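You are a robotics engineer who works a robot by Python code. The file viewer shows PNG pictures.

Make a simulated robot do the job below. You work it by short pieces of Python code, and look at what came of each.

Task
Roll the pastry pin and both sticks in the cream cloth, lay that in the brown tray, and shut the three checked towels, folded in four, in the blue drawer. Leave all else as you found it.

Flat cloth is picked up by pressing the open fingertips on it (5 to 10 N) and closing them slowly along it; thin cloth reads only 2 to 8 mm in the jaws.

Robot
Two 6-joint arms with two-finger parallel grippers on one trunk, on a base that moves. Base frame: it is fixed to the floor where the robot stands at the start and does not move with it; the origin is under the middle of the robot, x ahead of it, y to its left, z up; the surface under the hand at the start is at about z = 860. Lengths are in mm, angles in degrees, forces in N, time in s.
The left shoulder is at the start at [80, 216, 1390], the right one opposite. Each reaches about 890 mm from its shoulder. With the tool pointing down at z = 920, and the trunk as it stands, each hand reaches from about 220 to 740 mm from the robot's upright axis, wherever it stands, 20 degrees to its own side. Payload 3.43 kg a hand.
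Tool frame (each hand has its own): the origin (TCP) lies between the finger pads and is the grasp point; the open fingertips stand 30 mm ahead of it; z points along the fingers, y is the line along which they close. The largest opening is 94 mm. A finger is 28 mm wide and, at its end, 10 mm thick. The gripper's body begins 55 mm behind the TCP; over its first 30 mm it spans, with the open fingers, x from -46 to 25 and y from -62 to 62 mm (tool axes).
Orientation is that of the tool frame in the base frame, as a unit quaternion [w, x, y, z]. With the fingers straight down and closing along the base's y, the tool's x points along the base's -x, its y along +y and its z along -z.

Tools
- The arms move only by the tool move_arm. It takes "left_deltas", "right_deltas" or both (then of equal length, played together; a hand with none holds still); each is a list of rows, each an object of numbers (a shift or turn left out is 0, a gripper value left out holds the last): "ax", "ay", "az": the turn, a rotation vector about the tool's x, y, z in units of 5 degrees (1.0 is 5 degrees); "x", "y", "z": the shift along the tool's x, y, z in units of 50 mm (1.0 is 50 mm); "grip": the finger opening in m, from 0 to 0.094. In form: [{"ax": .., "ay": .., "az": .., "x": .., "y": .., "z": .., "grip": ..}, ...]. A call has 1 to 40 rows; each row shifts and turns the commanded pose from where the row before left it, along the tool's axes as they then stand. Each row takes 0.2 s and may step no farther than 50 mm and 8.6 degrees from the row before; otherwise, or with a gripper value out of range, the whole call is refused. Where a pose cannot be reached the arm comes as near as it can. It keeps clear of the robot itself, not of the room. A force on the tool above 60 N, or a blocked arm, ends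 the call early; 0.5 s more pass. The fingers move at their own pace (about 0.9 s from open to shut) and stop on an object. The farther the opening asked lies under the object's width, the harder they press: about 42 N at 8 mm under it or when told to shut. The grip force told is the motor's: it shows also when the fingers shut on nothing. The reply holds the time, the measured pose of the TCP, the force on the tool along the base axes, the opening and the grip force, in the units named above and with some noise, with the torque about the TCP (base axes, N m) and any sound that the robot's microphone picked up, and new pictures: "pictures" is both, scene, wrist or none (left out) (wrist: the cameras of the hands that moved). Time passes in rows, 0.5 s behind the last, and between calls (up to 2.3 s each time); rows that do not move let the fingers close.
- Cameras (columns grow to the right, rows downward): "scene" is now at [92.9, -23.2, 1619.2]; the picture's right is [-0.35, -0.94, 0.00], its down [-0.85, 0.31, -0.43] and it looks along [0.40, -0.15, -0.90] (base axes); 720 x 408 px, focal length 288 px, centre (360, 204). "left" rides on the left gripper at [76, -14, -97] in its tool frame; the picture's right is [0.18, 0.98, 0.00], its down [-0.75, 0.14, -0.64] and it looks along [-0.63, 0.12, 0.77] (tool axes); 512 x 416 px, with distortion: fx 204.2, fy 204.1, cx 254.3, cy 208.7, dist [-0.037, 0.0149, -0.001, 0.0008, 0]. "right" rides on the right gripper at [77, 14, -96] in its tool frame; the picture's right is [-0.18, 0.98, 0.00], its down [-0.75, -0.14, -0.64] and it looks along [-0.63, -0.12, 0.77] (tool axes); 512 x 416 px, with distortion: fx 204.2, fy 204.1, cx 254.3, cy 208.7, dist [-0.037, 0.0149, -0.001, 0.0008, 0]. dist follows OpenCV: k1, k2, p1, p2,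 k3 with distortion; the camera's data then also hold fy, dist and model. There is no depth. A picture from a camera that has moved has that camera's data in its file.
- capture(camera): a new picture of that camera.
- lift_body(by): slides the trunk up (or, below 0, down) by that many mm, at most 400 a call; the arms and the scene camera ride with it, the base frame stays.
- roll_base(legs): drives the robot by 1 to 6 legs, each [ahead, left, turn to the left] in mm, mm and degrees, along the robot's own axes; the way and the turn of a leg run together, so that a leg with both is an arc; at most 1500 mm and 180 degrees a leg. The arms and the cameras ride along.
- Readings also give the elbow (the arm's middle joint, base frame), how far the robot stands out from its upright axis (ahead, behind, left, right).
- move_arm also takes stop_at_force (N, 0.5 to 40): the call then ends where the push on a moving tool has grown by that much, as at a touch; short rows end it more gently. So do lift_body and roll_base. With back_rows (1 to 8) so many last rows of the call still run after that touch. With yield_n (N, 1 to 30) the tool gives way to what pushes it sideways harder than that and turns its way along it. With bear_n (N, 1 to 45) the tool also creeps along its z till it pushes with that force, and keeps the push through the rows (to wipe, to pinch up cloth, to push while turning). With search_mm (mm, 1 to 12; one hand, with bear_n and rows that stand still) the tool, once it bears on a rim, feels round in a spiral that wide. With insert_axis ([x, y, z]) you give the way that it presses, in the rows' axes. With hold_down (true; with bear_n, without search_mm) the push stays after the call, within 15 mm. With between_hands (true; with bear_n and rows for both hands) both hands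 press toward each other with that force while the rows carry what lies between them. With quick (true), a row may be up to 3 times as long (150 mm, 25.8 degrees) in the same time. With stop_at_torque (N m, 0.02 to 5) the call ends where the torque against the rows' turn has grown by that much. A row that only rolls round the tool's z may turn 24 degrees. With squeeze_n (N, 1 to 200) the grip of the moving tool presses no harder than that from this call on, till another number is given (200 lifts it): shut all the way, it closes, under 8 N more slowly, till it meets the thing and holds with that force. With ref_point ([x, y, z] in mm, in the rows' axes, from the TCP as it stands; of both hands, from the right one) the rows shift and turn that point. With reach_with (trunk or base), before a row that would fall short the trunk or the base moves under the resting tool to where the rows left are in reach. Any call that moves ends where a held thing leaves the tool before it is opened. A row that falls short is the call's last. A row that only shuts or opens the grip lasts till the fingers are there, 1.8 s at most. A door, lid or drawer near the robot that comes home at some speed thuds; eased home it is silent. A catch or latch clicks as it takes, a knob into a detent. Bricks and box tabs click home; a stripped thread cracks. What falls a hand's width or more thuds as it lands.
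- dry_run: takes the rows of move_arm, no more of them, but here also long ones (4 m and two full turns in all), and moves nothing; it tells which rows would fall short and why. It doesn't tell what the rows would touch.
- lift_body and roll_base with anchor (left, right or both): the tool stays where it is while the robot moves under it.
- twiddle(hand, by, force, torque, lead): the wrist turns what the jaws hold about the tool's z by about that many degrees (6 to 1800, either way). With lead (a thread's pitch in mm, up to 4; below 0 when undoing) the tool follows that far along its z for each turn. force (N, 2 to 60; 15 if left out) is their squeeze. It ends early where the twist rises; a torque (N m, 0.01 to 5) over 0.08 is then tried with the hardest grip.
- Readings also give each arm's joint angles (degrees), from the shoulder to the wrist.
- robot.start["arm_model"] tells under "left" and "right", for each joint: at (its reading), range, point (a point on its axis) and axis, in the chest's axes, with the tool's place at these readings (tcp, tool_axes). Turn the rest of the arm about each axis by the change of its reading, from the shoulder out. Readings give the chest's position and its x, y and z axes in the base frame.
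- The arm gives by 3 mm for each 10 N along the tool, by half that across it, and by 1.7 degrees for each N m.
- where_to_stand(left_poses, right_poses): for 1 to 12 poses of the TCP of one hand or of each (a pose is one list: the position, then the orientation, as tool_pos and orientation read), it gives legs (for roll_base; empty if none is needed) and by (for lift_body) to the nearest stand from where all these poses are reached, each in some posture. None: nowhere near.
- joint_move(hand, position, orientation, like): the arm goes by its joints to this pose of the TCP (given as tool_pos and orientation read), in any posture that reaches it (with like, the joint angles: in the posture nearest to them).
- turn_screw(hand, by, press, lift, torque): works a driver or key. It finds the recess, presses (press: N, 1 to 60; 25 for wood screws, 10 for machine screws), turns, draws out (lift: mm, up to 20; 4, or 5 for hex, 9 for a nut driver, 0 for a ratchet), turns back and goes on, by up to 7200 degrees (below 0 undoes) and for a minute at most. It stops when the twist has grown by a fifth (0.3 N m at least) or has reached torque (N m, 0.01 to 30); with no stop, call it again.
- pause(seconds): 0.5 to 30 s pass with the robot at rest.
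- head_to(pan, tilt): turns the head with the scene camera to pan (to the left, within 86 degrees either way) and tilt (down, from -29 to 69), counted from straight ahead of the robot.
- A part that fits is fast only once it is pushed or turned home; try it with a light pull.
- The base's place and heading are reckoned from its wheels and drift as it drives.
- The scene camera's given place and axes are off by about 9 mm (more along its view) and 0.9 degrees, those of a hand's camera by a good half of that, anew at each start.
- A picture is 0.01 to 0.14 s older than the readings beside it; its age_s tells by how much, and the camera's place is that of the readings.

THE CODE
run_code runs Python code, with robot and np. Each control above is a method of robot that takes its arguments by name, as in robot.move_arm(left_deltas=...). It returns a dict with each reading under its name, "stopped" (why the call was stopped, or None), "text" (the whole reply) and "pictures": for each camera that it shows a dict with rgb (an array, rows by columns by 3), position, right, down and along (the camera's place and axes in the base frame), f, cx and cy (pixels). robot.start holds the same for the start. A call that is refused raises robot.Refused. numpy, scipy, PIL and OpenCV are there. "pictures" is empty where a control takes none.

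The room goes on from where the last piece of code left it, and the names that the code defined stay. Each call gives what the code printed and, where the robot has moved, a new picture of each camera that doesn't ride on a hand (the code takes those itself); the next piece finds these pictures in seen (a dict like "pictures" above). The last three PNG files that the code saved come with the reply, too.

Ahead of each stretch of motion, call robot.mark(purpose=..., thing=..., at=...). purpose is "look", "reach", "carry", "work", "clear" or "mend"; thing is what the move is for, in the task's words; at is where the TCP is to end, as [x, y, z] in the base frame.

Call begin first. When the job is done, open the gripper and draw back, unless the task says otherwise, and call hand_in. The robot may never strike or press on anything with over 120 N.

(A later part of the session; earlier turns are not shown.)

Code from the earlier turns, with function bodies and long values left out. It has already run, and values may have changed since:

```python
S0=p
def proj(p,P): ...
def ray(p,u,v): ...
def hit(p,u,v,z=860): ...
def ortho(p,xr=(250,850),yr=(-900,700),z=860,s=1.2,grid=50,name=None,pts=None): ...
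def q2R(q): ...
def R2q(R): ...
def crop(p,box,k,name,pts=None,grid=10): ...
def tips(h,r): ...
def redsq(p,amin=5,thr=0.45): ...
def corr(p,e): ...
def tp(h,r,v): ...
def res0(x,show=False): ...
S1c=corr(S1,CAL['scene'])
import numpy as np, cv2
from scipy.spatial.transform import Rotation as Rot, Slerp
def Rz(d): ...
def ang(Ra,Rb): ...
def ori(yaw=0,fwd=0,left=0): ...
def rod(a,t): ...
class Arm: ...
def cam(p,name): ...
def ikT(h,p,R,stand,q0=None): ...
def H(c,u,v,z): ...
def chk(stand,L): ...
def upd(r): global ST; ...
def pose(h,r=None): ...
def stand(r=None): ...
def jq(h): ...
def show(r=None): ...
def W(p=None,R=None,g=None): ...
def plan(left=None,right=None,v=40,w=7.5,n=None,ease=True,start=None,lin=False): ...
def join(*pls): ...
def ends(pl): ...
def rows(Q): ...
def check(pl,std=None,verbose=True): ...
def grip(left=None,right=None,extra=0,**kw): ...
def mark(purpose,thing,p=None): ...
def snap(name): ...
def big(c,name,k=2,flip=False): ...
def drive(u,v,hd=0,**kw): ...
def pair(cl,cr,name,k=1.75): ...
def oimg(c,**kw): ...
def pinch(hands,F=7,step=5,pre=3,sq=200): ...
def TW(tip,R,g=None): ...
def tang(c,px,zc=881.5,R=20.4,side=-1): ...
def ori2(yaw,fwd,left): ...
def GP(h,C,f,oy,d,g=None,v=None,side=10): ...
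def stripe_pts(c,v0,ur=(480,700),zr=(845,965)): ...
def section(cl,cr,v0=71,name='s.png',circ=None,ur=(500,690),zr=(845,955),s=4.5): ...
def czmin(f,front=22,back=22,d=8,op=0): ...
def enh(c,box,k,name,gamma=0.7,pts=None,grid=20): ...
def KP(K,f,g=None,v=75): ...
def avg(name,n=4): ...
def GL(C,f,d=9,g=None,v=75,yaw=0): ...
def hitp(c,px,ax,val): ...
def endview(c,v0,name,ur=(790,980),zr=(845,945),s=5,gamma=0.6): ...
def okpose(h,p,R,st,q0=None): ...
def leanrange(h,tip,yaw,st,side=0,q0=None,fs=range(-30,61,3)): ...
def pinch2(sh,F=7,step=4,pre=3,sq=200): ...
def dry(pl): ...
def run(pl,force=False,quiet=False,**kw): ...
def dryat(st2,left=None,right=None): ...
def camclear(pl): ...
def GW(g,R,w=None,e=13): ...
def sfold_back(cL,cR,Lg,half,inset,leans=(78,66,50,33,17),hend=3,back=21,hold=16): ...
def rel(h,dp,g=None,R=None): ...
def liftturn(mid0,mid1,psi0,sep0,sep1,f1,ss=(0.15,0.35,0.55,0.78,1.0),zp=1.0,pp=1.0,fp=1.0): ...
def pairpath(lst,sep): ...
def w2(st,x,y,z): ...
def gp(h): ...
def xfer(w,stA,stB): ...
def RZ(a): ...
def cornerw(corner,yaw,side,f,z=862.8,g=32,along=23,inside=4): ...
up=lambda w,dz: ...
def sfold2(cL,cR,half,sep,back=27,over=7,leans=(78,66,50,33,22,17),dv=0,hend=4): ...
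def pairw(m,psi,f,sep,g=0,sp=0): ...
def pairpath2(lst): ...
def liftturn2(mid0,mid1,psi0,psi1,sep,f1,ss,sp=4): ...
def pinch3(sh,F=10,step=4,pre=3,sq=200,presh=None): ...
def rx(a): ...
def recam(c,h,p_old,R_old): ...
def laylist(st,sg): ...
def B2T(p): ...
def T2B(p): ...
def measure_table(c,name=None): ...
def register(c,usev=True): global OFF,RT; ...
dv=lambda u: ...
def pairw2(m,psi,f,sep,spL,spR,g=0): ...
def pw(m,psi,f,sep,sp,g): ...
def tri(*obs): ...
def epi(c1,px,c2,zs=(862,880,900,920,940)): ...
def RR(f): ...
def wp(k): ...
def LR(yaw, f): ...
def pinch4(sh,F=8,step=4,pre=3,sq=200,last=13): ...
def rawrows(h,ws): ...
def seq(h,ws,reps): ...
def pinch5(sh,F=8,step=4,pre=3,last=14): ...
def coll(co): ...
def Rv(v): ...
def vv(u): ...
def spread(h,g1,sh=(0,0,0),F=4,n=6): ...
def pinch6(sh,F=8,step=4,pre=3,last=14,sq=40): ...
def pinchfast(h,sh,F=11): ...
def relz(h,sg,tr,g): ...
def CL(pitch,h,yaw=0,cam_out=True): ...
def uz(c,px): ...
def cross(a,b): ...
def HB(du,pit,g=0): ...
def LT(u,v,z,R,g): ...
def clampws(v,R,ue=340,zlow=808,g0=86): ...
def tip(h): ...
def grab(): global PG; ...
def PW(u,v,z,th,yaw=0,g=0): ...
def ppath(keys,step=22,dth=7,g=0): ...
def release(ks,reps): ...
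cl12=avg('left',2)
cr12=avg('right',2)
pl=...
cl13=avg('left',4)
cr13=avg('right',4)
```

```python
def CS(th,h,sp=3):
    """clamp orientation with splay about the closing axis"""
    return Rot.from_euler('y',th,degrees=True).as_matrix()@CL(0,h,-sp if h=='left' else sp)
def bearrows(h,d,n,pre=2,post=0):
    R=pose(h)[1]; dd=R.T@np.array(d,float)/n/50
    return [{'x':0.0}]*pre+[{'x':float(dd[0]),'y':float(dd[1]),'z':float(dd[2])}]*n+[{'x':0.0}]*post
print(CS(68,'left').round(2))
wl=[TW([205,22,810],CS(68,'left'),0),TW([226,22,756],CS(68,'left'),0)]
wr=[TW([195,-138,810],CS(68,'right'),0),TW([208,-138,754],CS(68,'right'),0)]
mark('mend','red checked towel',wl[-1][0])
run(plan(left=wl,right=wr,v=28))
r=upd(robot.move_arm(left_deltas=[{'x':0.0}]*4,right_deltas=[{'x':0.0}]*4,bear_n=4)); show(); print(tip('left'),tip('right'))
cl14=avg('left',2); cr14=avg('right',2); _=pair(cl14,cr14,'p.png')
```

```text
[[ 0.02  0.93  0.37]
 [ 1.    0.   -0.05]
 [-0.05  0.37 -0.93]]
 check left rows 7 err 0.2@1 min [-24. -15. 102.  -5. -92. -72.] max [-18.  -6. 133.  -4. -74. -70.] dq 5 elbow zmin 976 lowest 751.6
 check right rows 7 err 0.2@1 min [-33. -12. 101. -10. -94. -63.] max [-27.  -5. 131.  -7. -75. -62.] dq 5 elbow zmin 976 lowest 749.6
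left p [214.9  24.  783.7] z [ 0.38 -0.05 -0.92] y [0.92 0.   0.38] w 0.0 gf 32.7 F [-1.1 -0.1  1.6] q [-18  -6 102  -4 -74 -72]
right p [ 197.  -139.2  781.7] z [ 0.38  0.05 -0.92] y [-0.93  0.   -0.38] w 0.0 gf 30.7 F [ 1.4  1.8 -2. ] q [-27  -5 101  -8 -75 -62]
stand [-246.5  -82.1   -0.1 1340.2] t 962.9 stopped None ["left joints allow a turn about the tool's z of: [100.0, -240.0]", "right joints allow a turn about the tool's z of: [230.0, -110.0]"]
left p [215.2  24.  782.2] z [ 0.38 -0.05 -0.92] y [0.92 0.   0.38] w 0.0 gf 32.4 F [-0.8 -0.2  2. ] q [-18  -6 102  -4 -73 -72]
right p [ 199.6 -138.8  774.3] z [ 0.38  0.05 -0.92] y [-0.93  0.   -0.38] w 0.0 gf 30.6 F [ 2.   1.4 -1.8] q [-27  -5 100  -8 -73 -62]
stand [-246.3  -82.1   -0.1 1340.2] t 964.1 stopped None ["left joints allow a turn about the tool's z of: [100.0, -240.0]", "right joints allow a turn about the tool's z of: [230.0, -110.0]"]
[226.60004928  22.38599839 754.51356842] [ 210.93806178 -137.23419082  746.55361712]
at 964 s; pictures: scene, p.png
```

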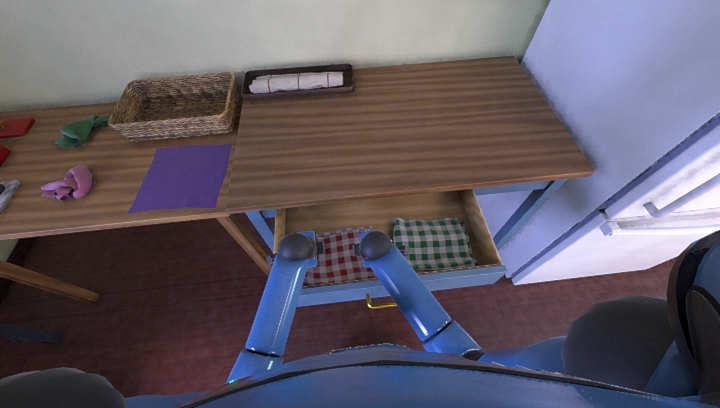

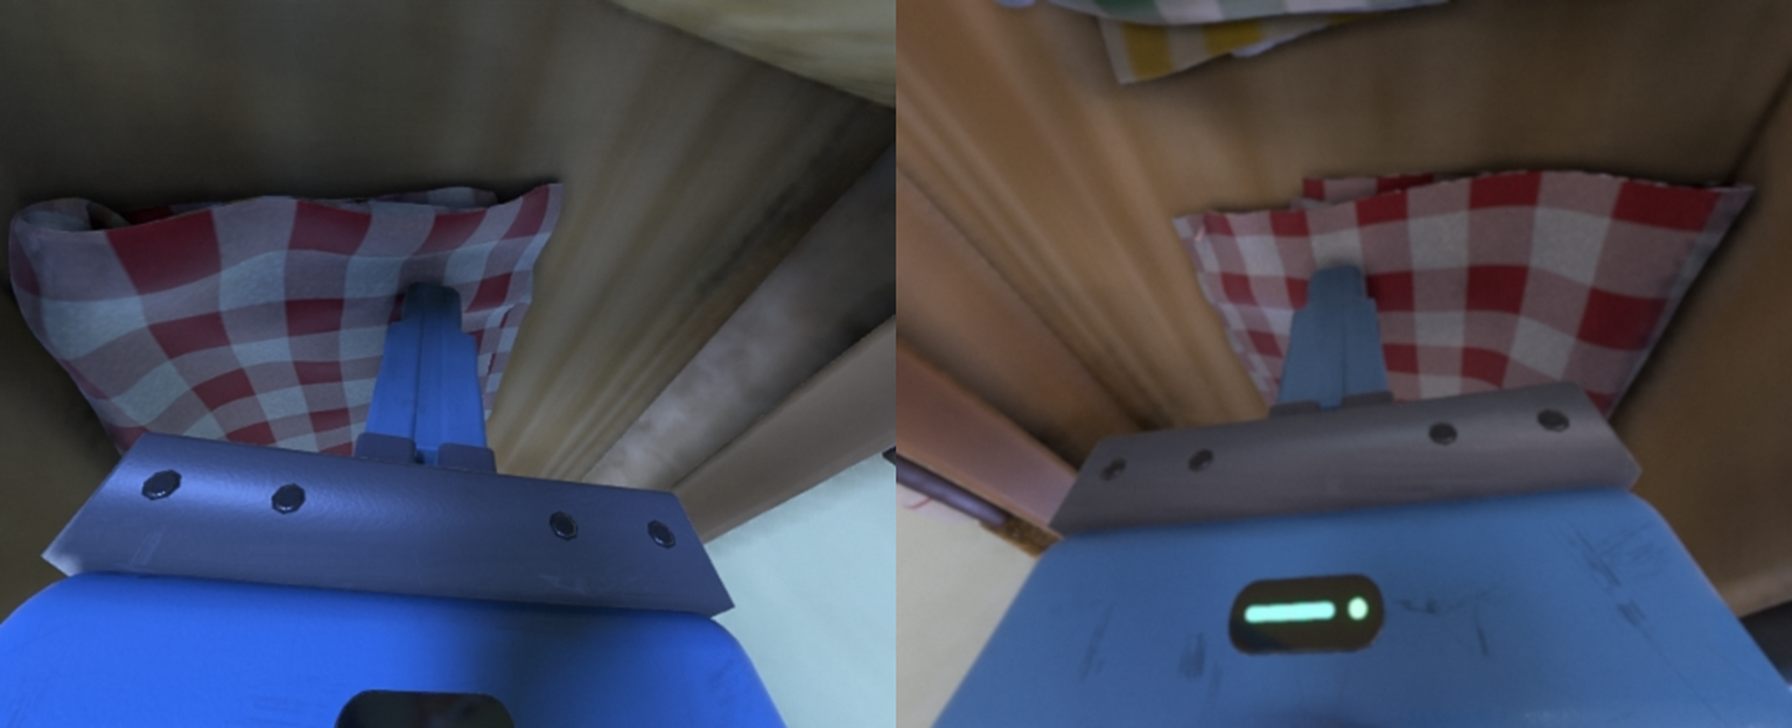

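```python
r=upd(robot.move_arm(left_deltas=[{'x':0.0}]*6,right_deltas=[{'x':0.0}]*6,bear_n=6)); show(); print(tip('left'),tip('right'))
```

```text
left p [216.3  23.8 779. ] z [ 0.38 -0.05 -0.92] y [0.92 0.   0.38] w 0.0 gf 32.7 F [-1.2 -0.6  1.4] q [-18  -6 101  -4 -73 -72]
right p [ 203.6 -138.1  767.2] z [ 0.38  0.05 -0.92] y [-0.93  0.   -0.38] w 0.0 gf 31.2 F [-0.9  1.1  6.3] q [-27  -4  97  -8 -72 -62]
stand [-247.8  -82.1   -0.1 1340.4] t 965.5 stopped None ["left joints allow a turn about the tool's z of: [100.0, -240.0]", "right joints allow a turn about the tool's z of: [230.0, -110.0]"]
[227.85617538  22.13923988 751.34560306] [ 214.93659784 -136.59069188  739.48212493]
at 966 s; pictures: scene
```

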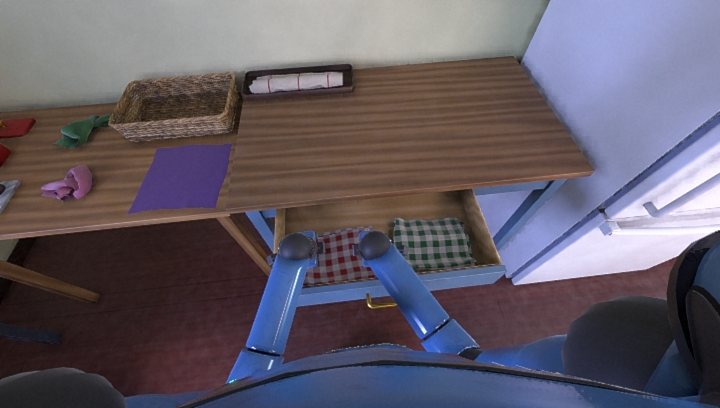

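```python
tl=tip('left'); RLc=pose('left')[1]; RRc=pose('right')[1]
r=run({'left':seq('left',[TW([229,22,740.3],RLc,0)],[3])},stop_at_force=7)
tl=tip('left'); tr=tip('right'); print(tl,tr)
```

```text
check left rows 3 err 0.0@3 min [-18.  -6.  99.  -4. -73. -72.] max [-18.  -5. 101.  -4. -71. -72.] dq 1 elbow zmin 976 lowest 735.8
left p [218.5  23.6 767.5] z [ 0.38 -0.05 -0.92] y [0.92 0.   0.38] w 0.0 gf 31.9 F [-1.9 -1.1  1.4] q [-18  -5  98  -4 -71 -72]
right p [ 203.6 -138.   767.2] z [ 0.38  0.05 -0.92] y [-0.93  0.   -0.38] w 0.0 gf 31.2 F [-0.8  1.1  6.1] q [-27  -4  97  -8 -72 -62]
stand [-247.8  -82.    -0.1 1340.3] t 967.2 stopped None ["left joints allow a turn about the tool's z of: [100.0, -240.0]"]
[230.05240837  21.97626547 739.84560306] [ 214.94851881 -136.49140497  739.48212493]
at 967 s; pictures: scene
```

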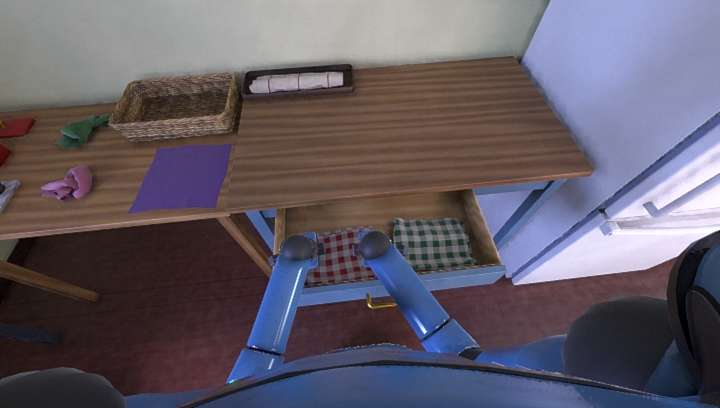

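```python
pl={'left':seq('left',[TW([230,22,738],RLc,0),TW([262,22,738],RLc,0)],[1,4]),'right':seq('right',[TW([215,-136.5,739.8],RRc,0),TW([247,-136.5,739.8],RRc,0)],[1,4])}
mark('mend','red checked towel',pl['left'][-1][0])
r=run(pl,stop_at_force=20); print(tip('left'),tip('right'))
cl14=avg('left',3); cr14=avg('right',3); _=pair(cl14,cr14,'p.png')
c=avg('scene',3); _=enh(c,(270,195,410,315),8,'e.png',0.8,grid=10)
```

```text
check left rows 5 err 0.1@5 min [-18.  -5.  93.  -4. -71. -74.] max [-16.  -0.  98.  -3. -70. -72.] dq 1 elbow zmin 976 lowest 733.5
 check right rows 5 err 0.1@2 min [-27.  -4.  92.  -8. -72. -65.] max [-25.   0.  97.  -7. -71. -62.] dq 1 elbow zmin 976 lowest 735.1
left p [250.8  23.4 766.9] z [ 0.38 -0.05 -0.93] y [0.93 0.   0.38] w 0.0 gf 33.1 F [-2.6 -0.1  5.6] q [-16   0  93  -3 -71 -74]
right p [ 235.6 -137.7  767.3] z [ 0.38  0.05 -0.92] y [-0.93  0.   -0.38] w 0.0 gf 31.1 F [-2.2  1.7  4.3] q [-25   0  92  -7 -71 -65]
stand [-247.6  -82.1   -0.1 1340.3] t 969.1 stopped None ["left joints allow a turn about the tool's z of: [90.0, -240.0]", "right joints allow a turn about the tool's z of: [230.0, -100.0]"]
[262.1401522   21.91957788 739.14777444] [ 247.00488526 -136.12201529  739.58476285]
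at 969 s; pictures: scene, p.png, e.png
```

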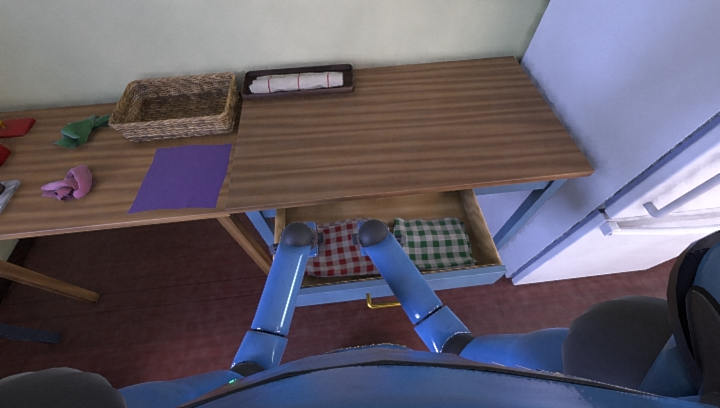

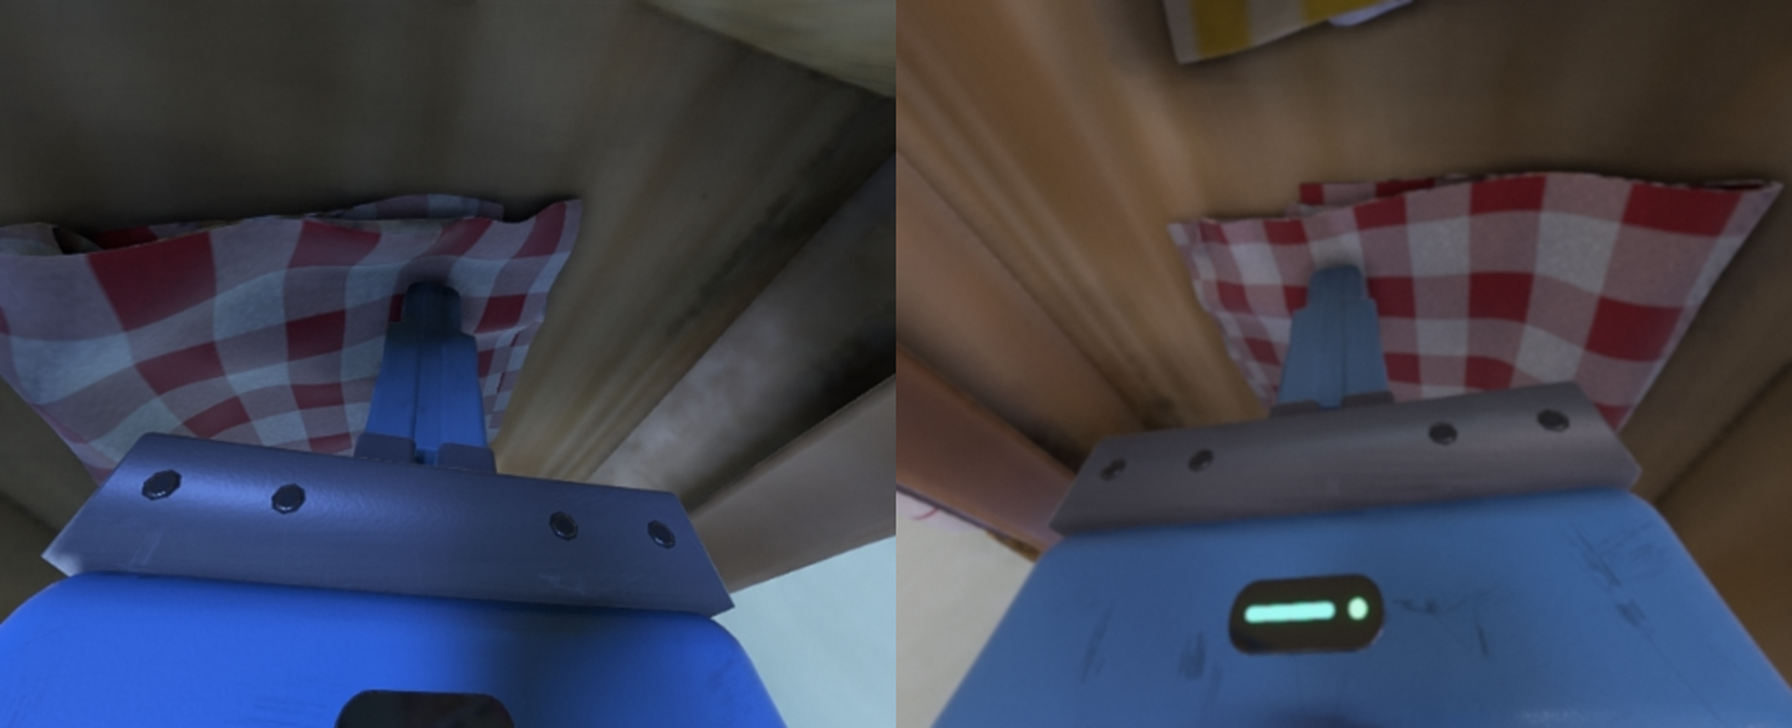

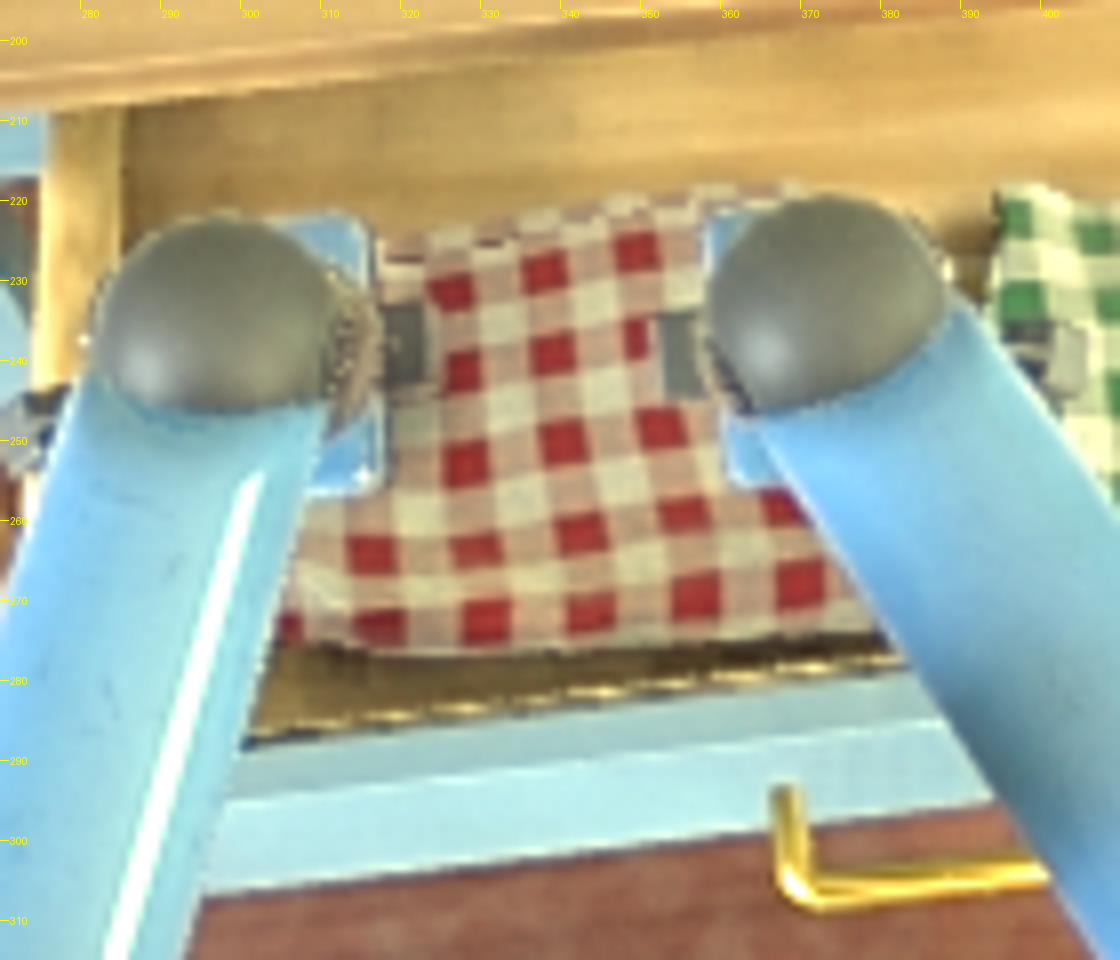

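```python
_=ortho(cr14,(110,350),(-200,-40),z=735,s=4,grid=10,name='o1.png')
_=ortho(cl14,(110,350),(-70,90),z=736,s=4,grid=10,name='o2.png')
k=1.75
print('R bottom corner',hit(cr14,(1301-896)/k,184/k,731).round(0),'third',hit(cr14,(1289-896)/k,206/k,733).round(0),'top',hit(cr14,(1200-896)/k,218/k,737).round(0),'second',hit(cr14,(1169-896)/k,224/k,733).round(0),'spine',hit(cr14,(1784-896)/k,185/k,735).round(0))
print('L bottom',hit(cl14,502/k,206/k,734).round(0),'top',hit(cl14,582/k,200/k,735).round(0))
```

```text
R bottom corner [ 257. -179.  731.] third [ 263. -172.  733.] top [ 305. -171.  737.] second [ 329. -167.  733.] spine [ 130. -172.  735.]
L bottom [284.  63. 734.] top [318.  67. 735.]
at 969 s; pictures: o1.png, o2.png
```

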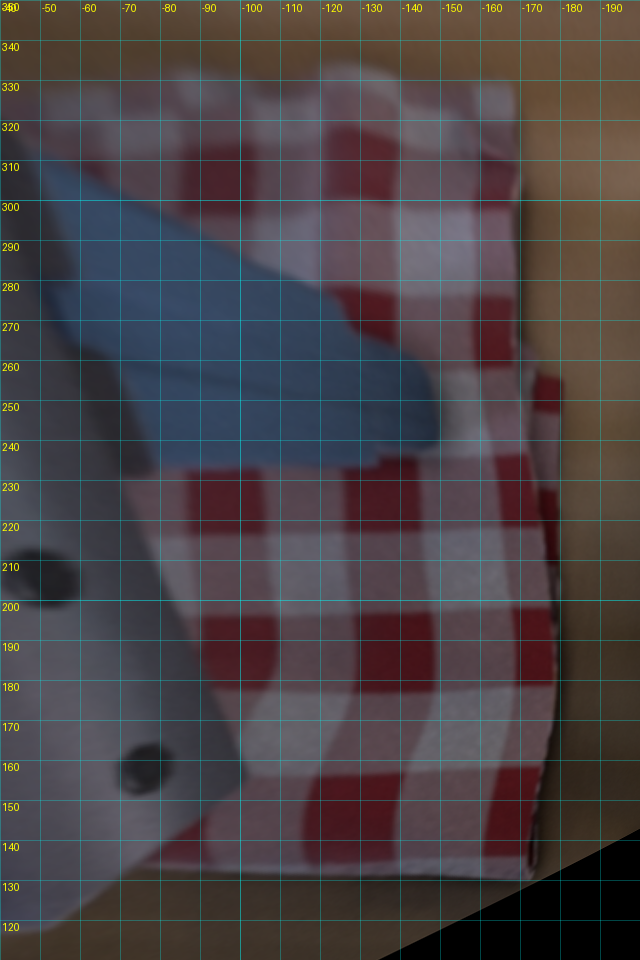

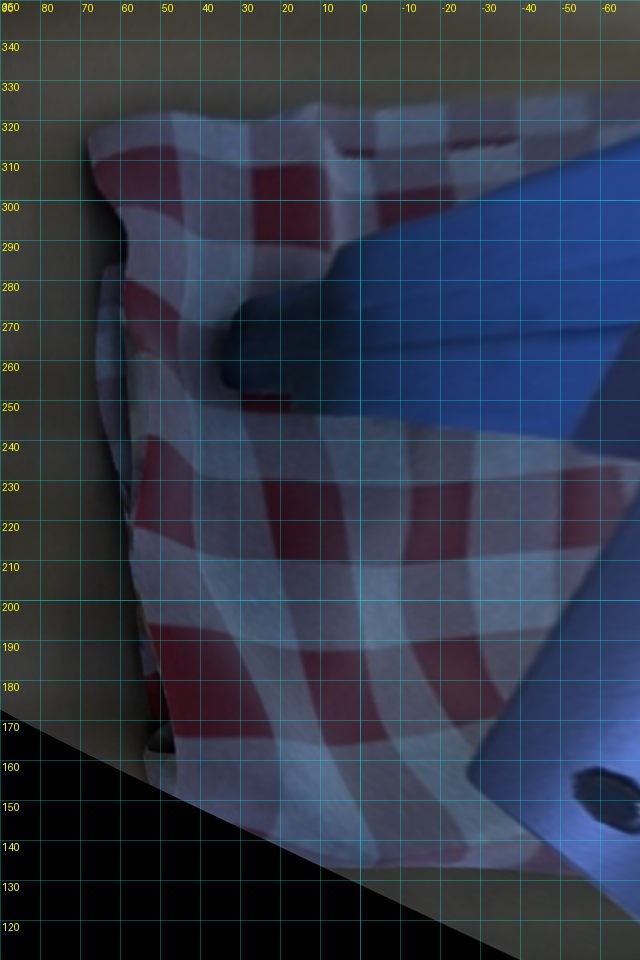

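```python
RLc=CS(55,'left'); RRc=CS(55,'right')
wl=[TW([264,21,758],CS(67,'left'),0),TW([302,5,758],CS(57,'left'),0),TW([313,2,743],RLc,0)]
wr=[TW([249,-137,758],CS(67,'right'),0),TW([308,-148,758],CS(57,'right'),0),TW([321,-150,743],RRc,0)]
mark('mend','red checked towel',wl[-1][0])
run({'left':seq('left',wl,[2,3,2]),'right':seq('right',wr,[2,3,2])})
r=run({'left':seq('left',[TW([313,2,736.5],RLc,0)],[2]),'right':seq('right',[TW([321,-150,737],RRc,0)],[2])},stop_at_force=8); print(tip('left'),tip('right'))
cl15=avg('left',2); cr15=avg('right',2); _=pair(cl15,cr15,'p.png')
```

```text
check left rows 7 err 0.1@1 min [-19.  -0.  87. -10. -73. -74.] max [-16.   2.  96.  -3. -55. -69.] dq 4 elbow zmin 978 lowest 734.8
 check right rows 7 err 0.1@1 min [-25.   0.  84. -11. -74. -67.] max [-21.   4.  96.  -7. -55. -65.] dq 5 elbow zmin 978 lowest 735.1
left p [295.9   3.8 766.1] z [ 0.57 -0.05 -0.82] y [0.82 0.   0.57] w 0.0 gf 32.7 F [-0.8  1.1 -0.7] q [-19   2  87 -10 -55 -68]
right p [ 304.4 -151.6  764.7] z [ 0.57  0.05 -0.82] y [-0.82 -0.   -0.57] w 0.0 gf 30.7 F [1.2 1.1 1.1] q [-21   4  84 -11 -54 -66]
stand [-246.8  -82.    -0.1 1340.3] t 971.0 stopped None ["left joints allow a turn about the tool's z of: [100.0, -240.0]", "right joints allow a turn about the tool's z of: [230.0, -100.0]"]
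 check left rows 2 err 0.0@2 min [-19.   2.  86. -10. -55. -68.] max [-19.   2.  87. -10. -54. -68.] dq 1 elbow zmin 979 lowest 730.2
 check right rows 2 err 0.0@2 min [-21.   4.  83. -11. -54. -66.] max [-21.   4.  84. -11. -54. -66.] dq 0 elbow zmin 982 lowest 730.7
left p [296.    3.4 764.1] z [ 0.58 -0.05 -0.81] y [0.82 0.   0.58] w 0.0 gf 32.2 F [-1.6  1.4  4.5] q [-19   2  86 -10 -54 -68]
right p [ 304.1 -151.5  764.4] z [ 0.58  0.05 -0.82] y [-0.82  0.   -0.58] w 0.0 gf 31.1 F [ 2.3 -0.3  7.1] q [-21   4  84 -11 -54 -66]
stand [-248.   -82.2   -0.1 1340.4] t 971.9 stopped None ["left joints allow a turn about the tool's z of: [100.0, -240.0]", "right joints allow a turn about the tool's z of: [230.0, -100.0]"]
[313.3111628    2.01056076 739.65084987] [ 321.37142863 -149.81765987  739.94050715]
at 972 s; pictures: scene, p.png
```

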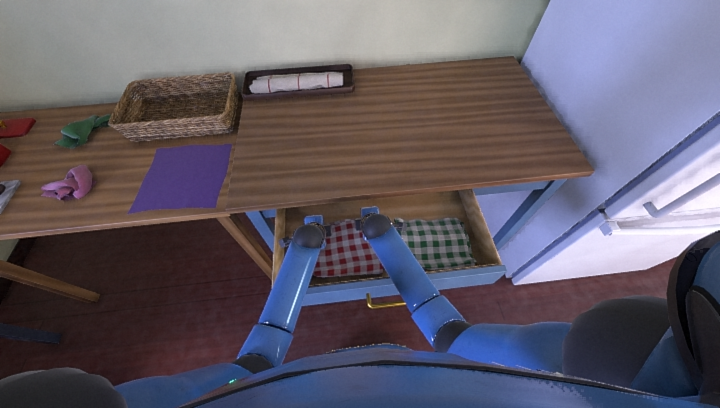

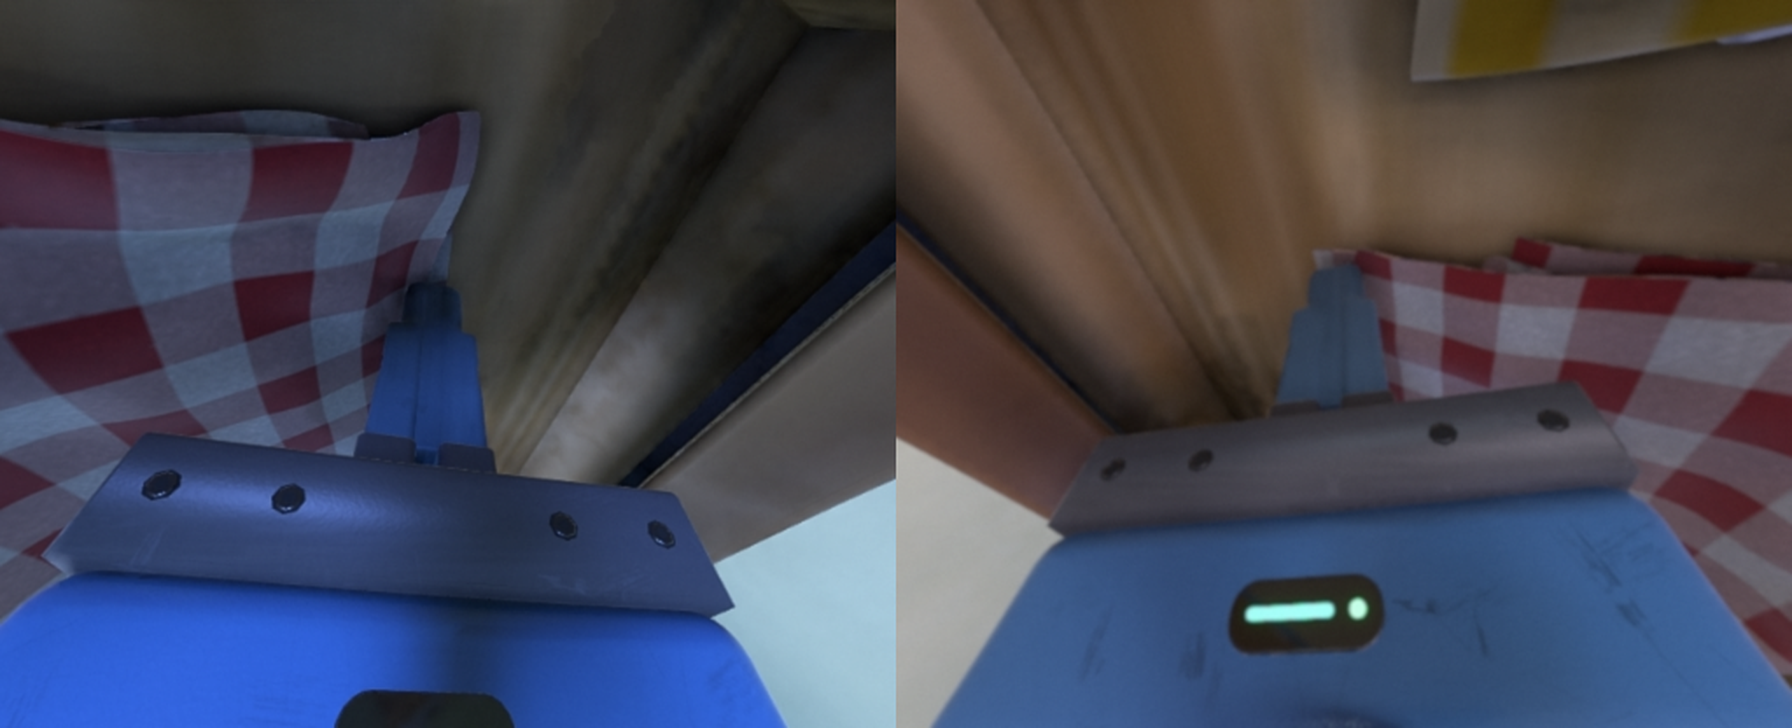

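```python
mark('mend','red checked towel',pose('left')[0]+[-27,0,0])
r=upd(robot.move_arm(left_deltas=bearrows('left',[-27,0,0],7,pre=0),right_deltas=bearrows('right',[-43,0,0],7,pre=0))); show(); print(tip('left'),tip('right'))
cl15=avg('left',3); cr15=avg('right',3); _=pair(cl15,cr15,'p.png')
c=avg('scene',3); _=enh(c,(270,195,410,315),8,'e.png',0.8,grid=10)
```

```text
left p [270.6   3.2 764.2] z [ 0.58 -0.05 -0.81] y [0.82 0.   0.58] w 0.0 gf 32.6 F [ 4.6 -0.9  3.7] q [-20  -2  90 -11 -54 -67]
right p [ 262.8 -151.5  764.4] z [ 0.58  0.06 -0.81] y [-0.81  0.   -0.58] w 0.0 gf 31.5 F [4.5 0.2 3.7] q [-23  -2  91 -12 -55 -64]
stand [-247.7  -82.1   -0.1 1340.3] t 973.7 stopped None ["left joints allow a turn about the tool's z of: [100.0, -240.0]", "right joints allow a turn about the tool's z of: [230.0, -110.0]"]
[287.92672461   1.6080193  739.77738585] [ 280.13572665 -149.8195949   739.99385104]
at 974 s; pictures: scene, p.png, e.png
```

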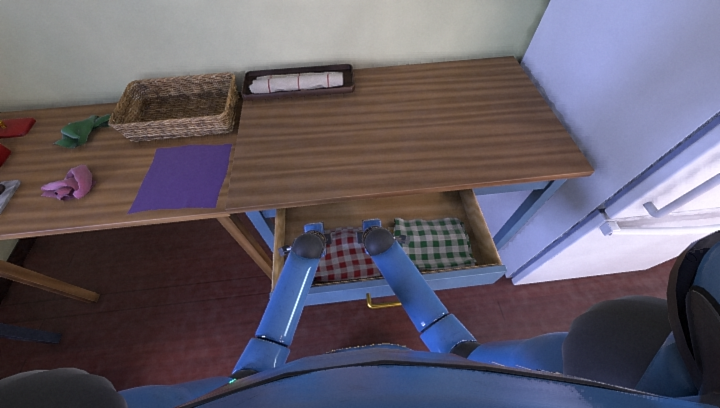

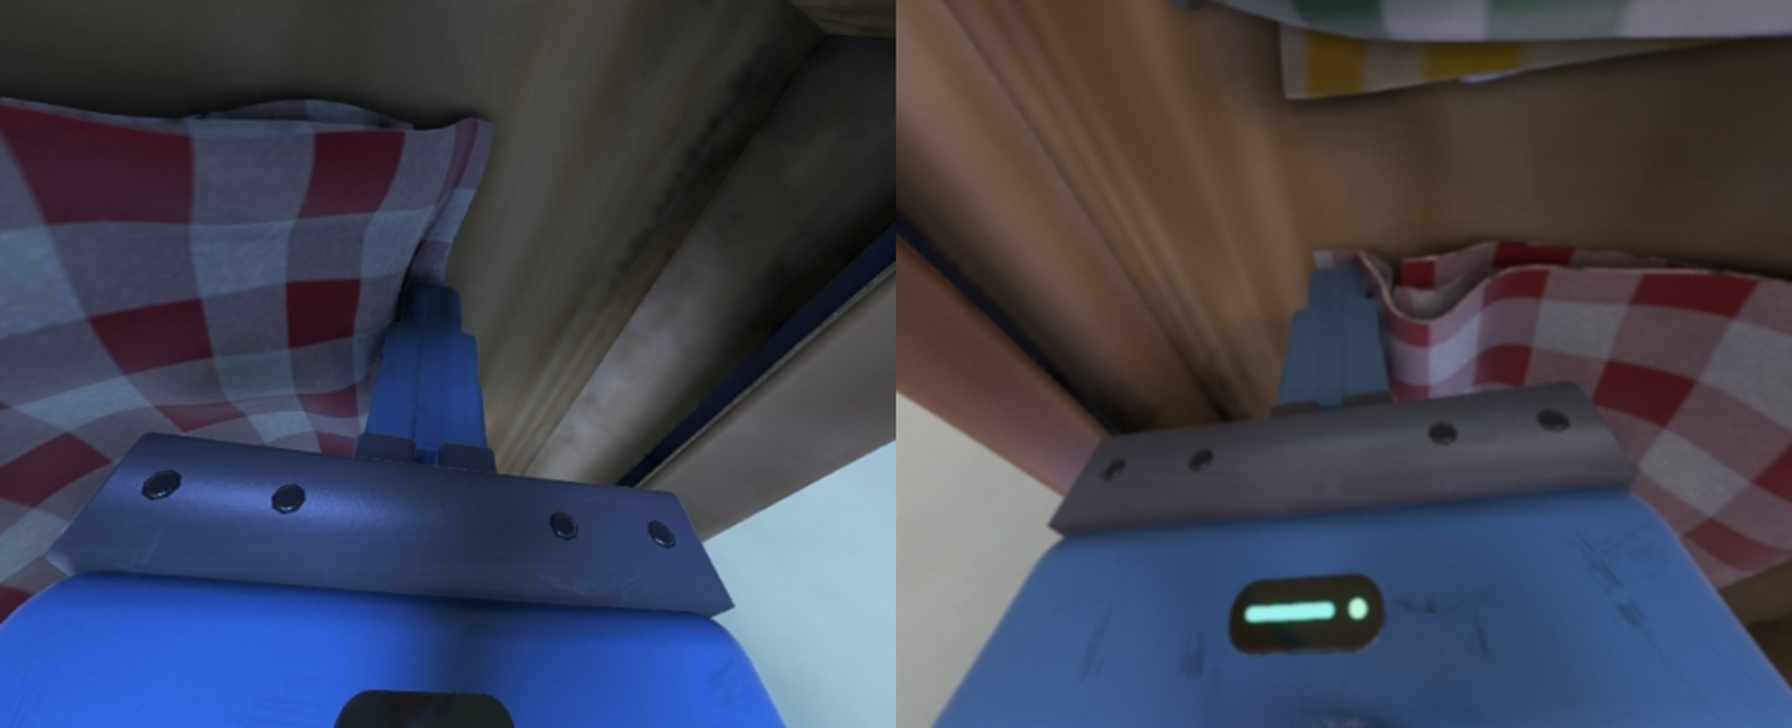

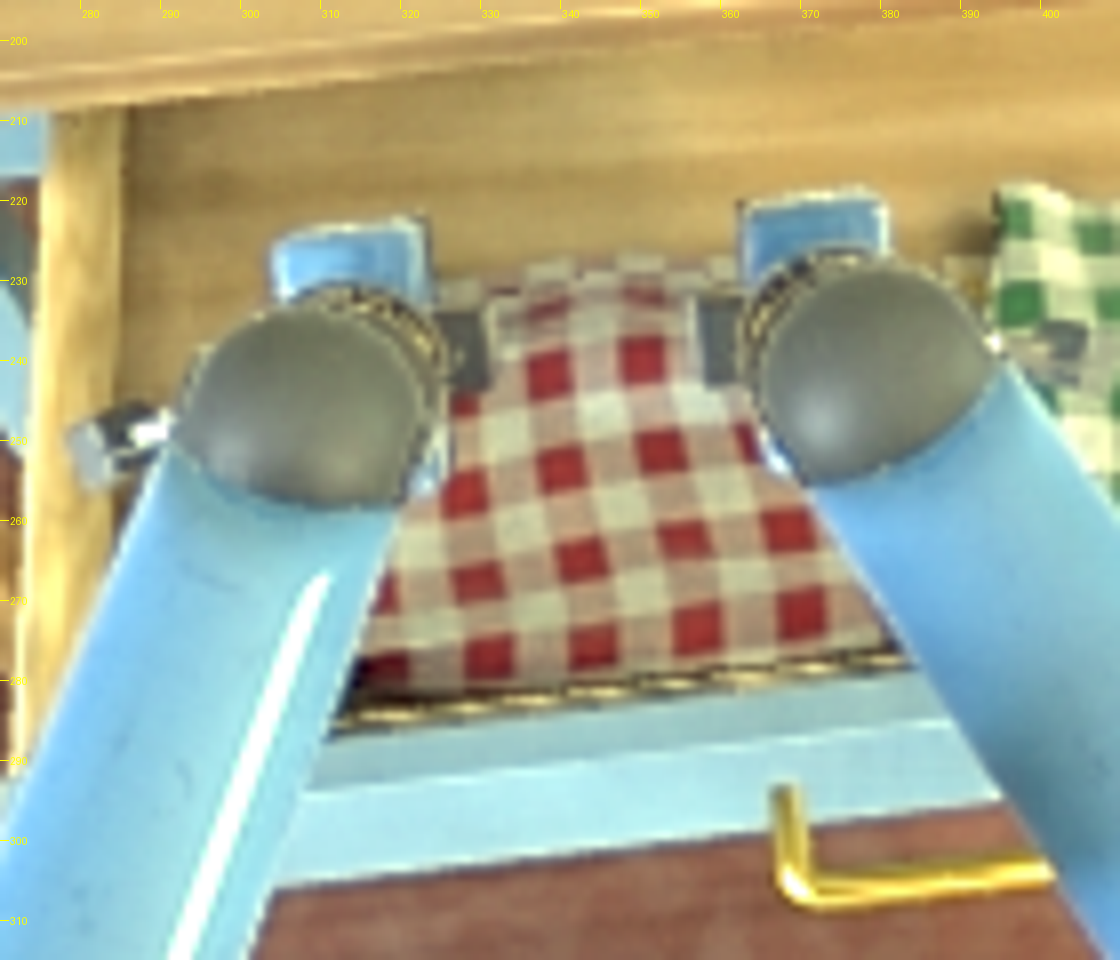

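```python
k=1.75
print('R bottom corner',hit(cr15,(1402-896)/k,260/k,732).round(0),'second',hit(cr15,(1313-896)/k,253/k,734).round(0))
print('L bottom',hit(cl15,414/k,126/k,734).round(0),'top',hit(cl15,492/k,120/k,735).round(0))
_=enh(cr15,(225,120,400,235),7,'er.png',0.7); _=enh(cl15,(90,45,300,190),5,'el.png',0.7)
_=ortho(c,(80,330),(-230,100),z=740,s=3.4,grid=20,name='o1.png')
```

```text
R bottom corner [ 254. -167.  732.] second [ 294. -166.  734.]
L bottom [275.  63. 734.] top [301.  66. 735.]
at 974 s; pictures: er.png, el.png, o1.png
```

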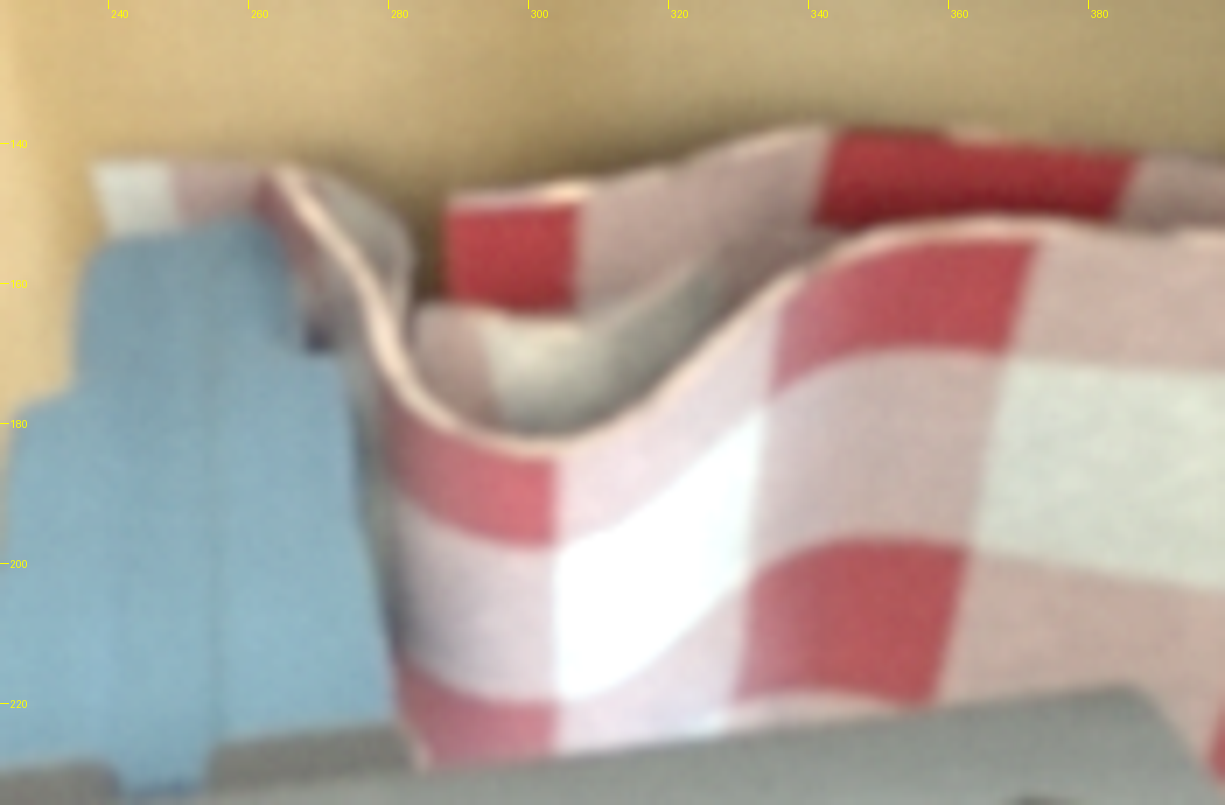

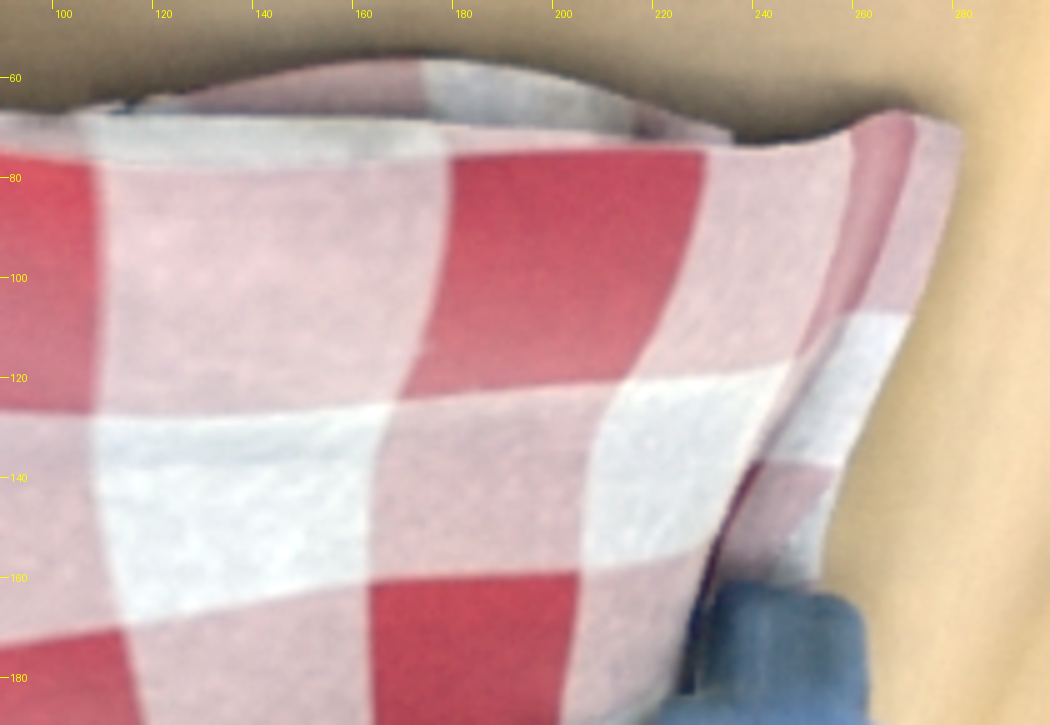

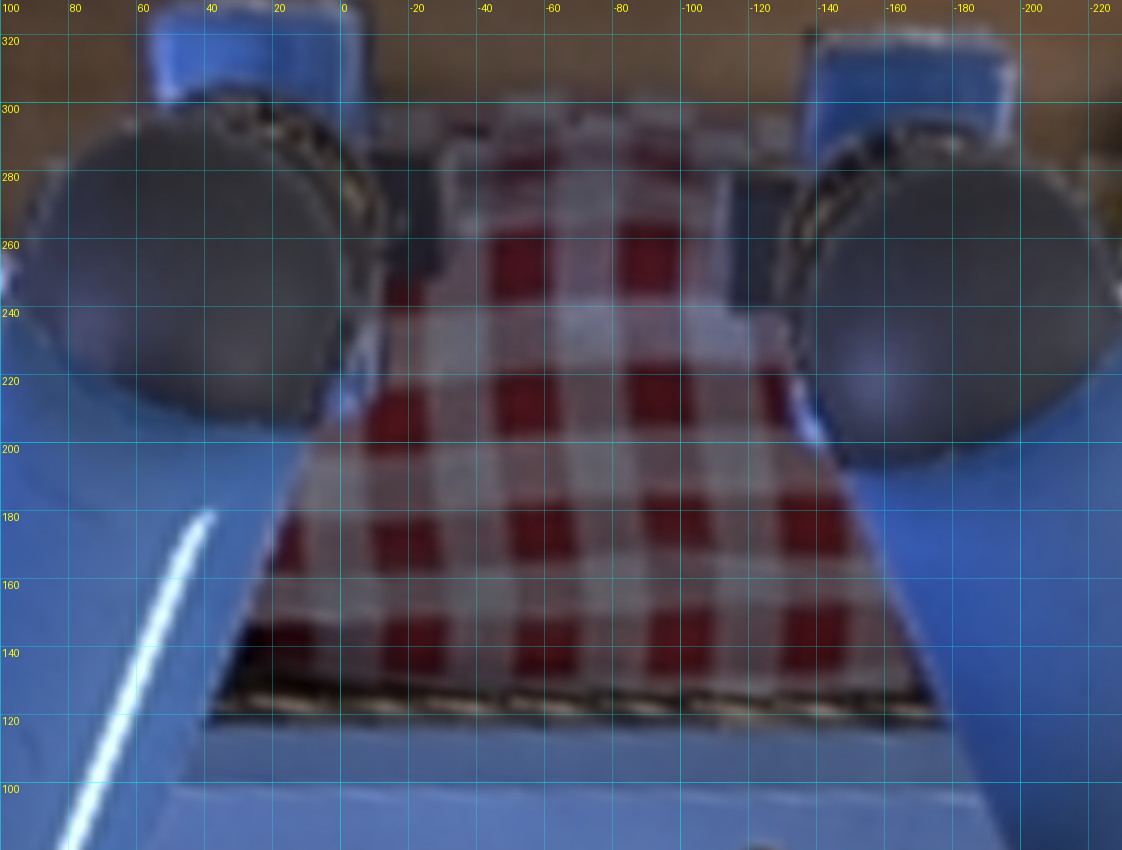

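```python
print('crest',hitp(cr15,(302,184),1,-174),'third end',hitp(cr15,(284,163),1,-171),'bottom end',hitp(cr15,(288,150),1,-179))
wl=[TW([290,2,765],CS(57,'left'),0),TW([268,8,785],CS(70,'left'),20),TW([250,12,780],CS(82,'left'),46)]
wr=[TW([283,-150,770],CS(57,'right'),0),TW([262,-148,788],CS(70,'right'),20),TW([243,-146,782],CS(82,'right'),46)]
mark('mend','red checked towel',wl[-1][0])
run({'left':seq('left',wl,[2,2,2]),'right':seq('right',wr,[2,2,2])})
cl16=avg('left',3); cr16=avg('right',3); _=pair(cl16,cr16,'p.png')
_=enh(cl16,(110,40,350,230),4,'el.png',0.7); _=enh(cr16,(170,40,410,230),4,'er.png',0.7)
```

```text
crest [ 227. -174.  770.] third end [ 246. -171.  753.] bottom end [ 243. -179.  753.]
 check left rows 6 err 0.0@3 min [-20.  -2.  90. -11. -93. -74.] max [-16.   7.  98.   1. -54. -67.] dq 10 elbow zmin 977 lowest 733.4
 check right rows 6 err 0.0@3 min [-23.  -2.  91. -12. -93. -70.] max [-20.   8.  98.   0. -55. -63.] dq 10 elbow zmin 977 lowest 733.6
left p [245.7  14.1 806.1] z [ 0.13 -0.05 -0.99] y [ 0.99 -0.    0.13] w 46.3 gf 0.1 F [ 1.4 -0.9  0.7] q [-16   7  94   1 -93 -74]
right p [ 238.6 -147.3  807.8] z [ 0.13  0.05 -0.99] y [-0.99 -0.   -0.13] w 46.1 gf 0.0 F [ 1.4  0.8 -1.8] q [-20   8  94   0 -93 -70]
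stand [-246.   -82.    -0.1 1340.2] t 975.9 stopped None ["left joints allow a turn about the tool's z of: [90.0, -240.0]", "right joints allow a turn about the tool's z of: [240.0, -100.0]"]
at 976 s; pictures: scene, p.png, el.png, er.png
```

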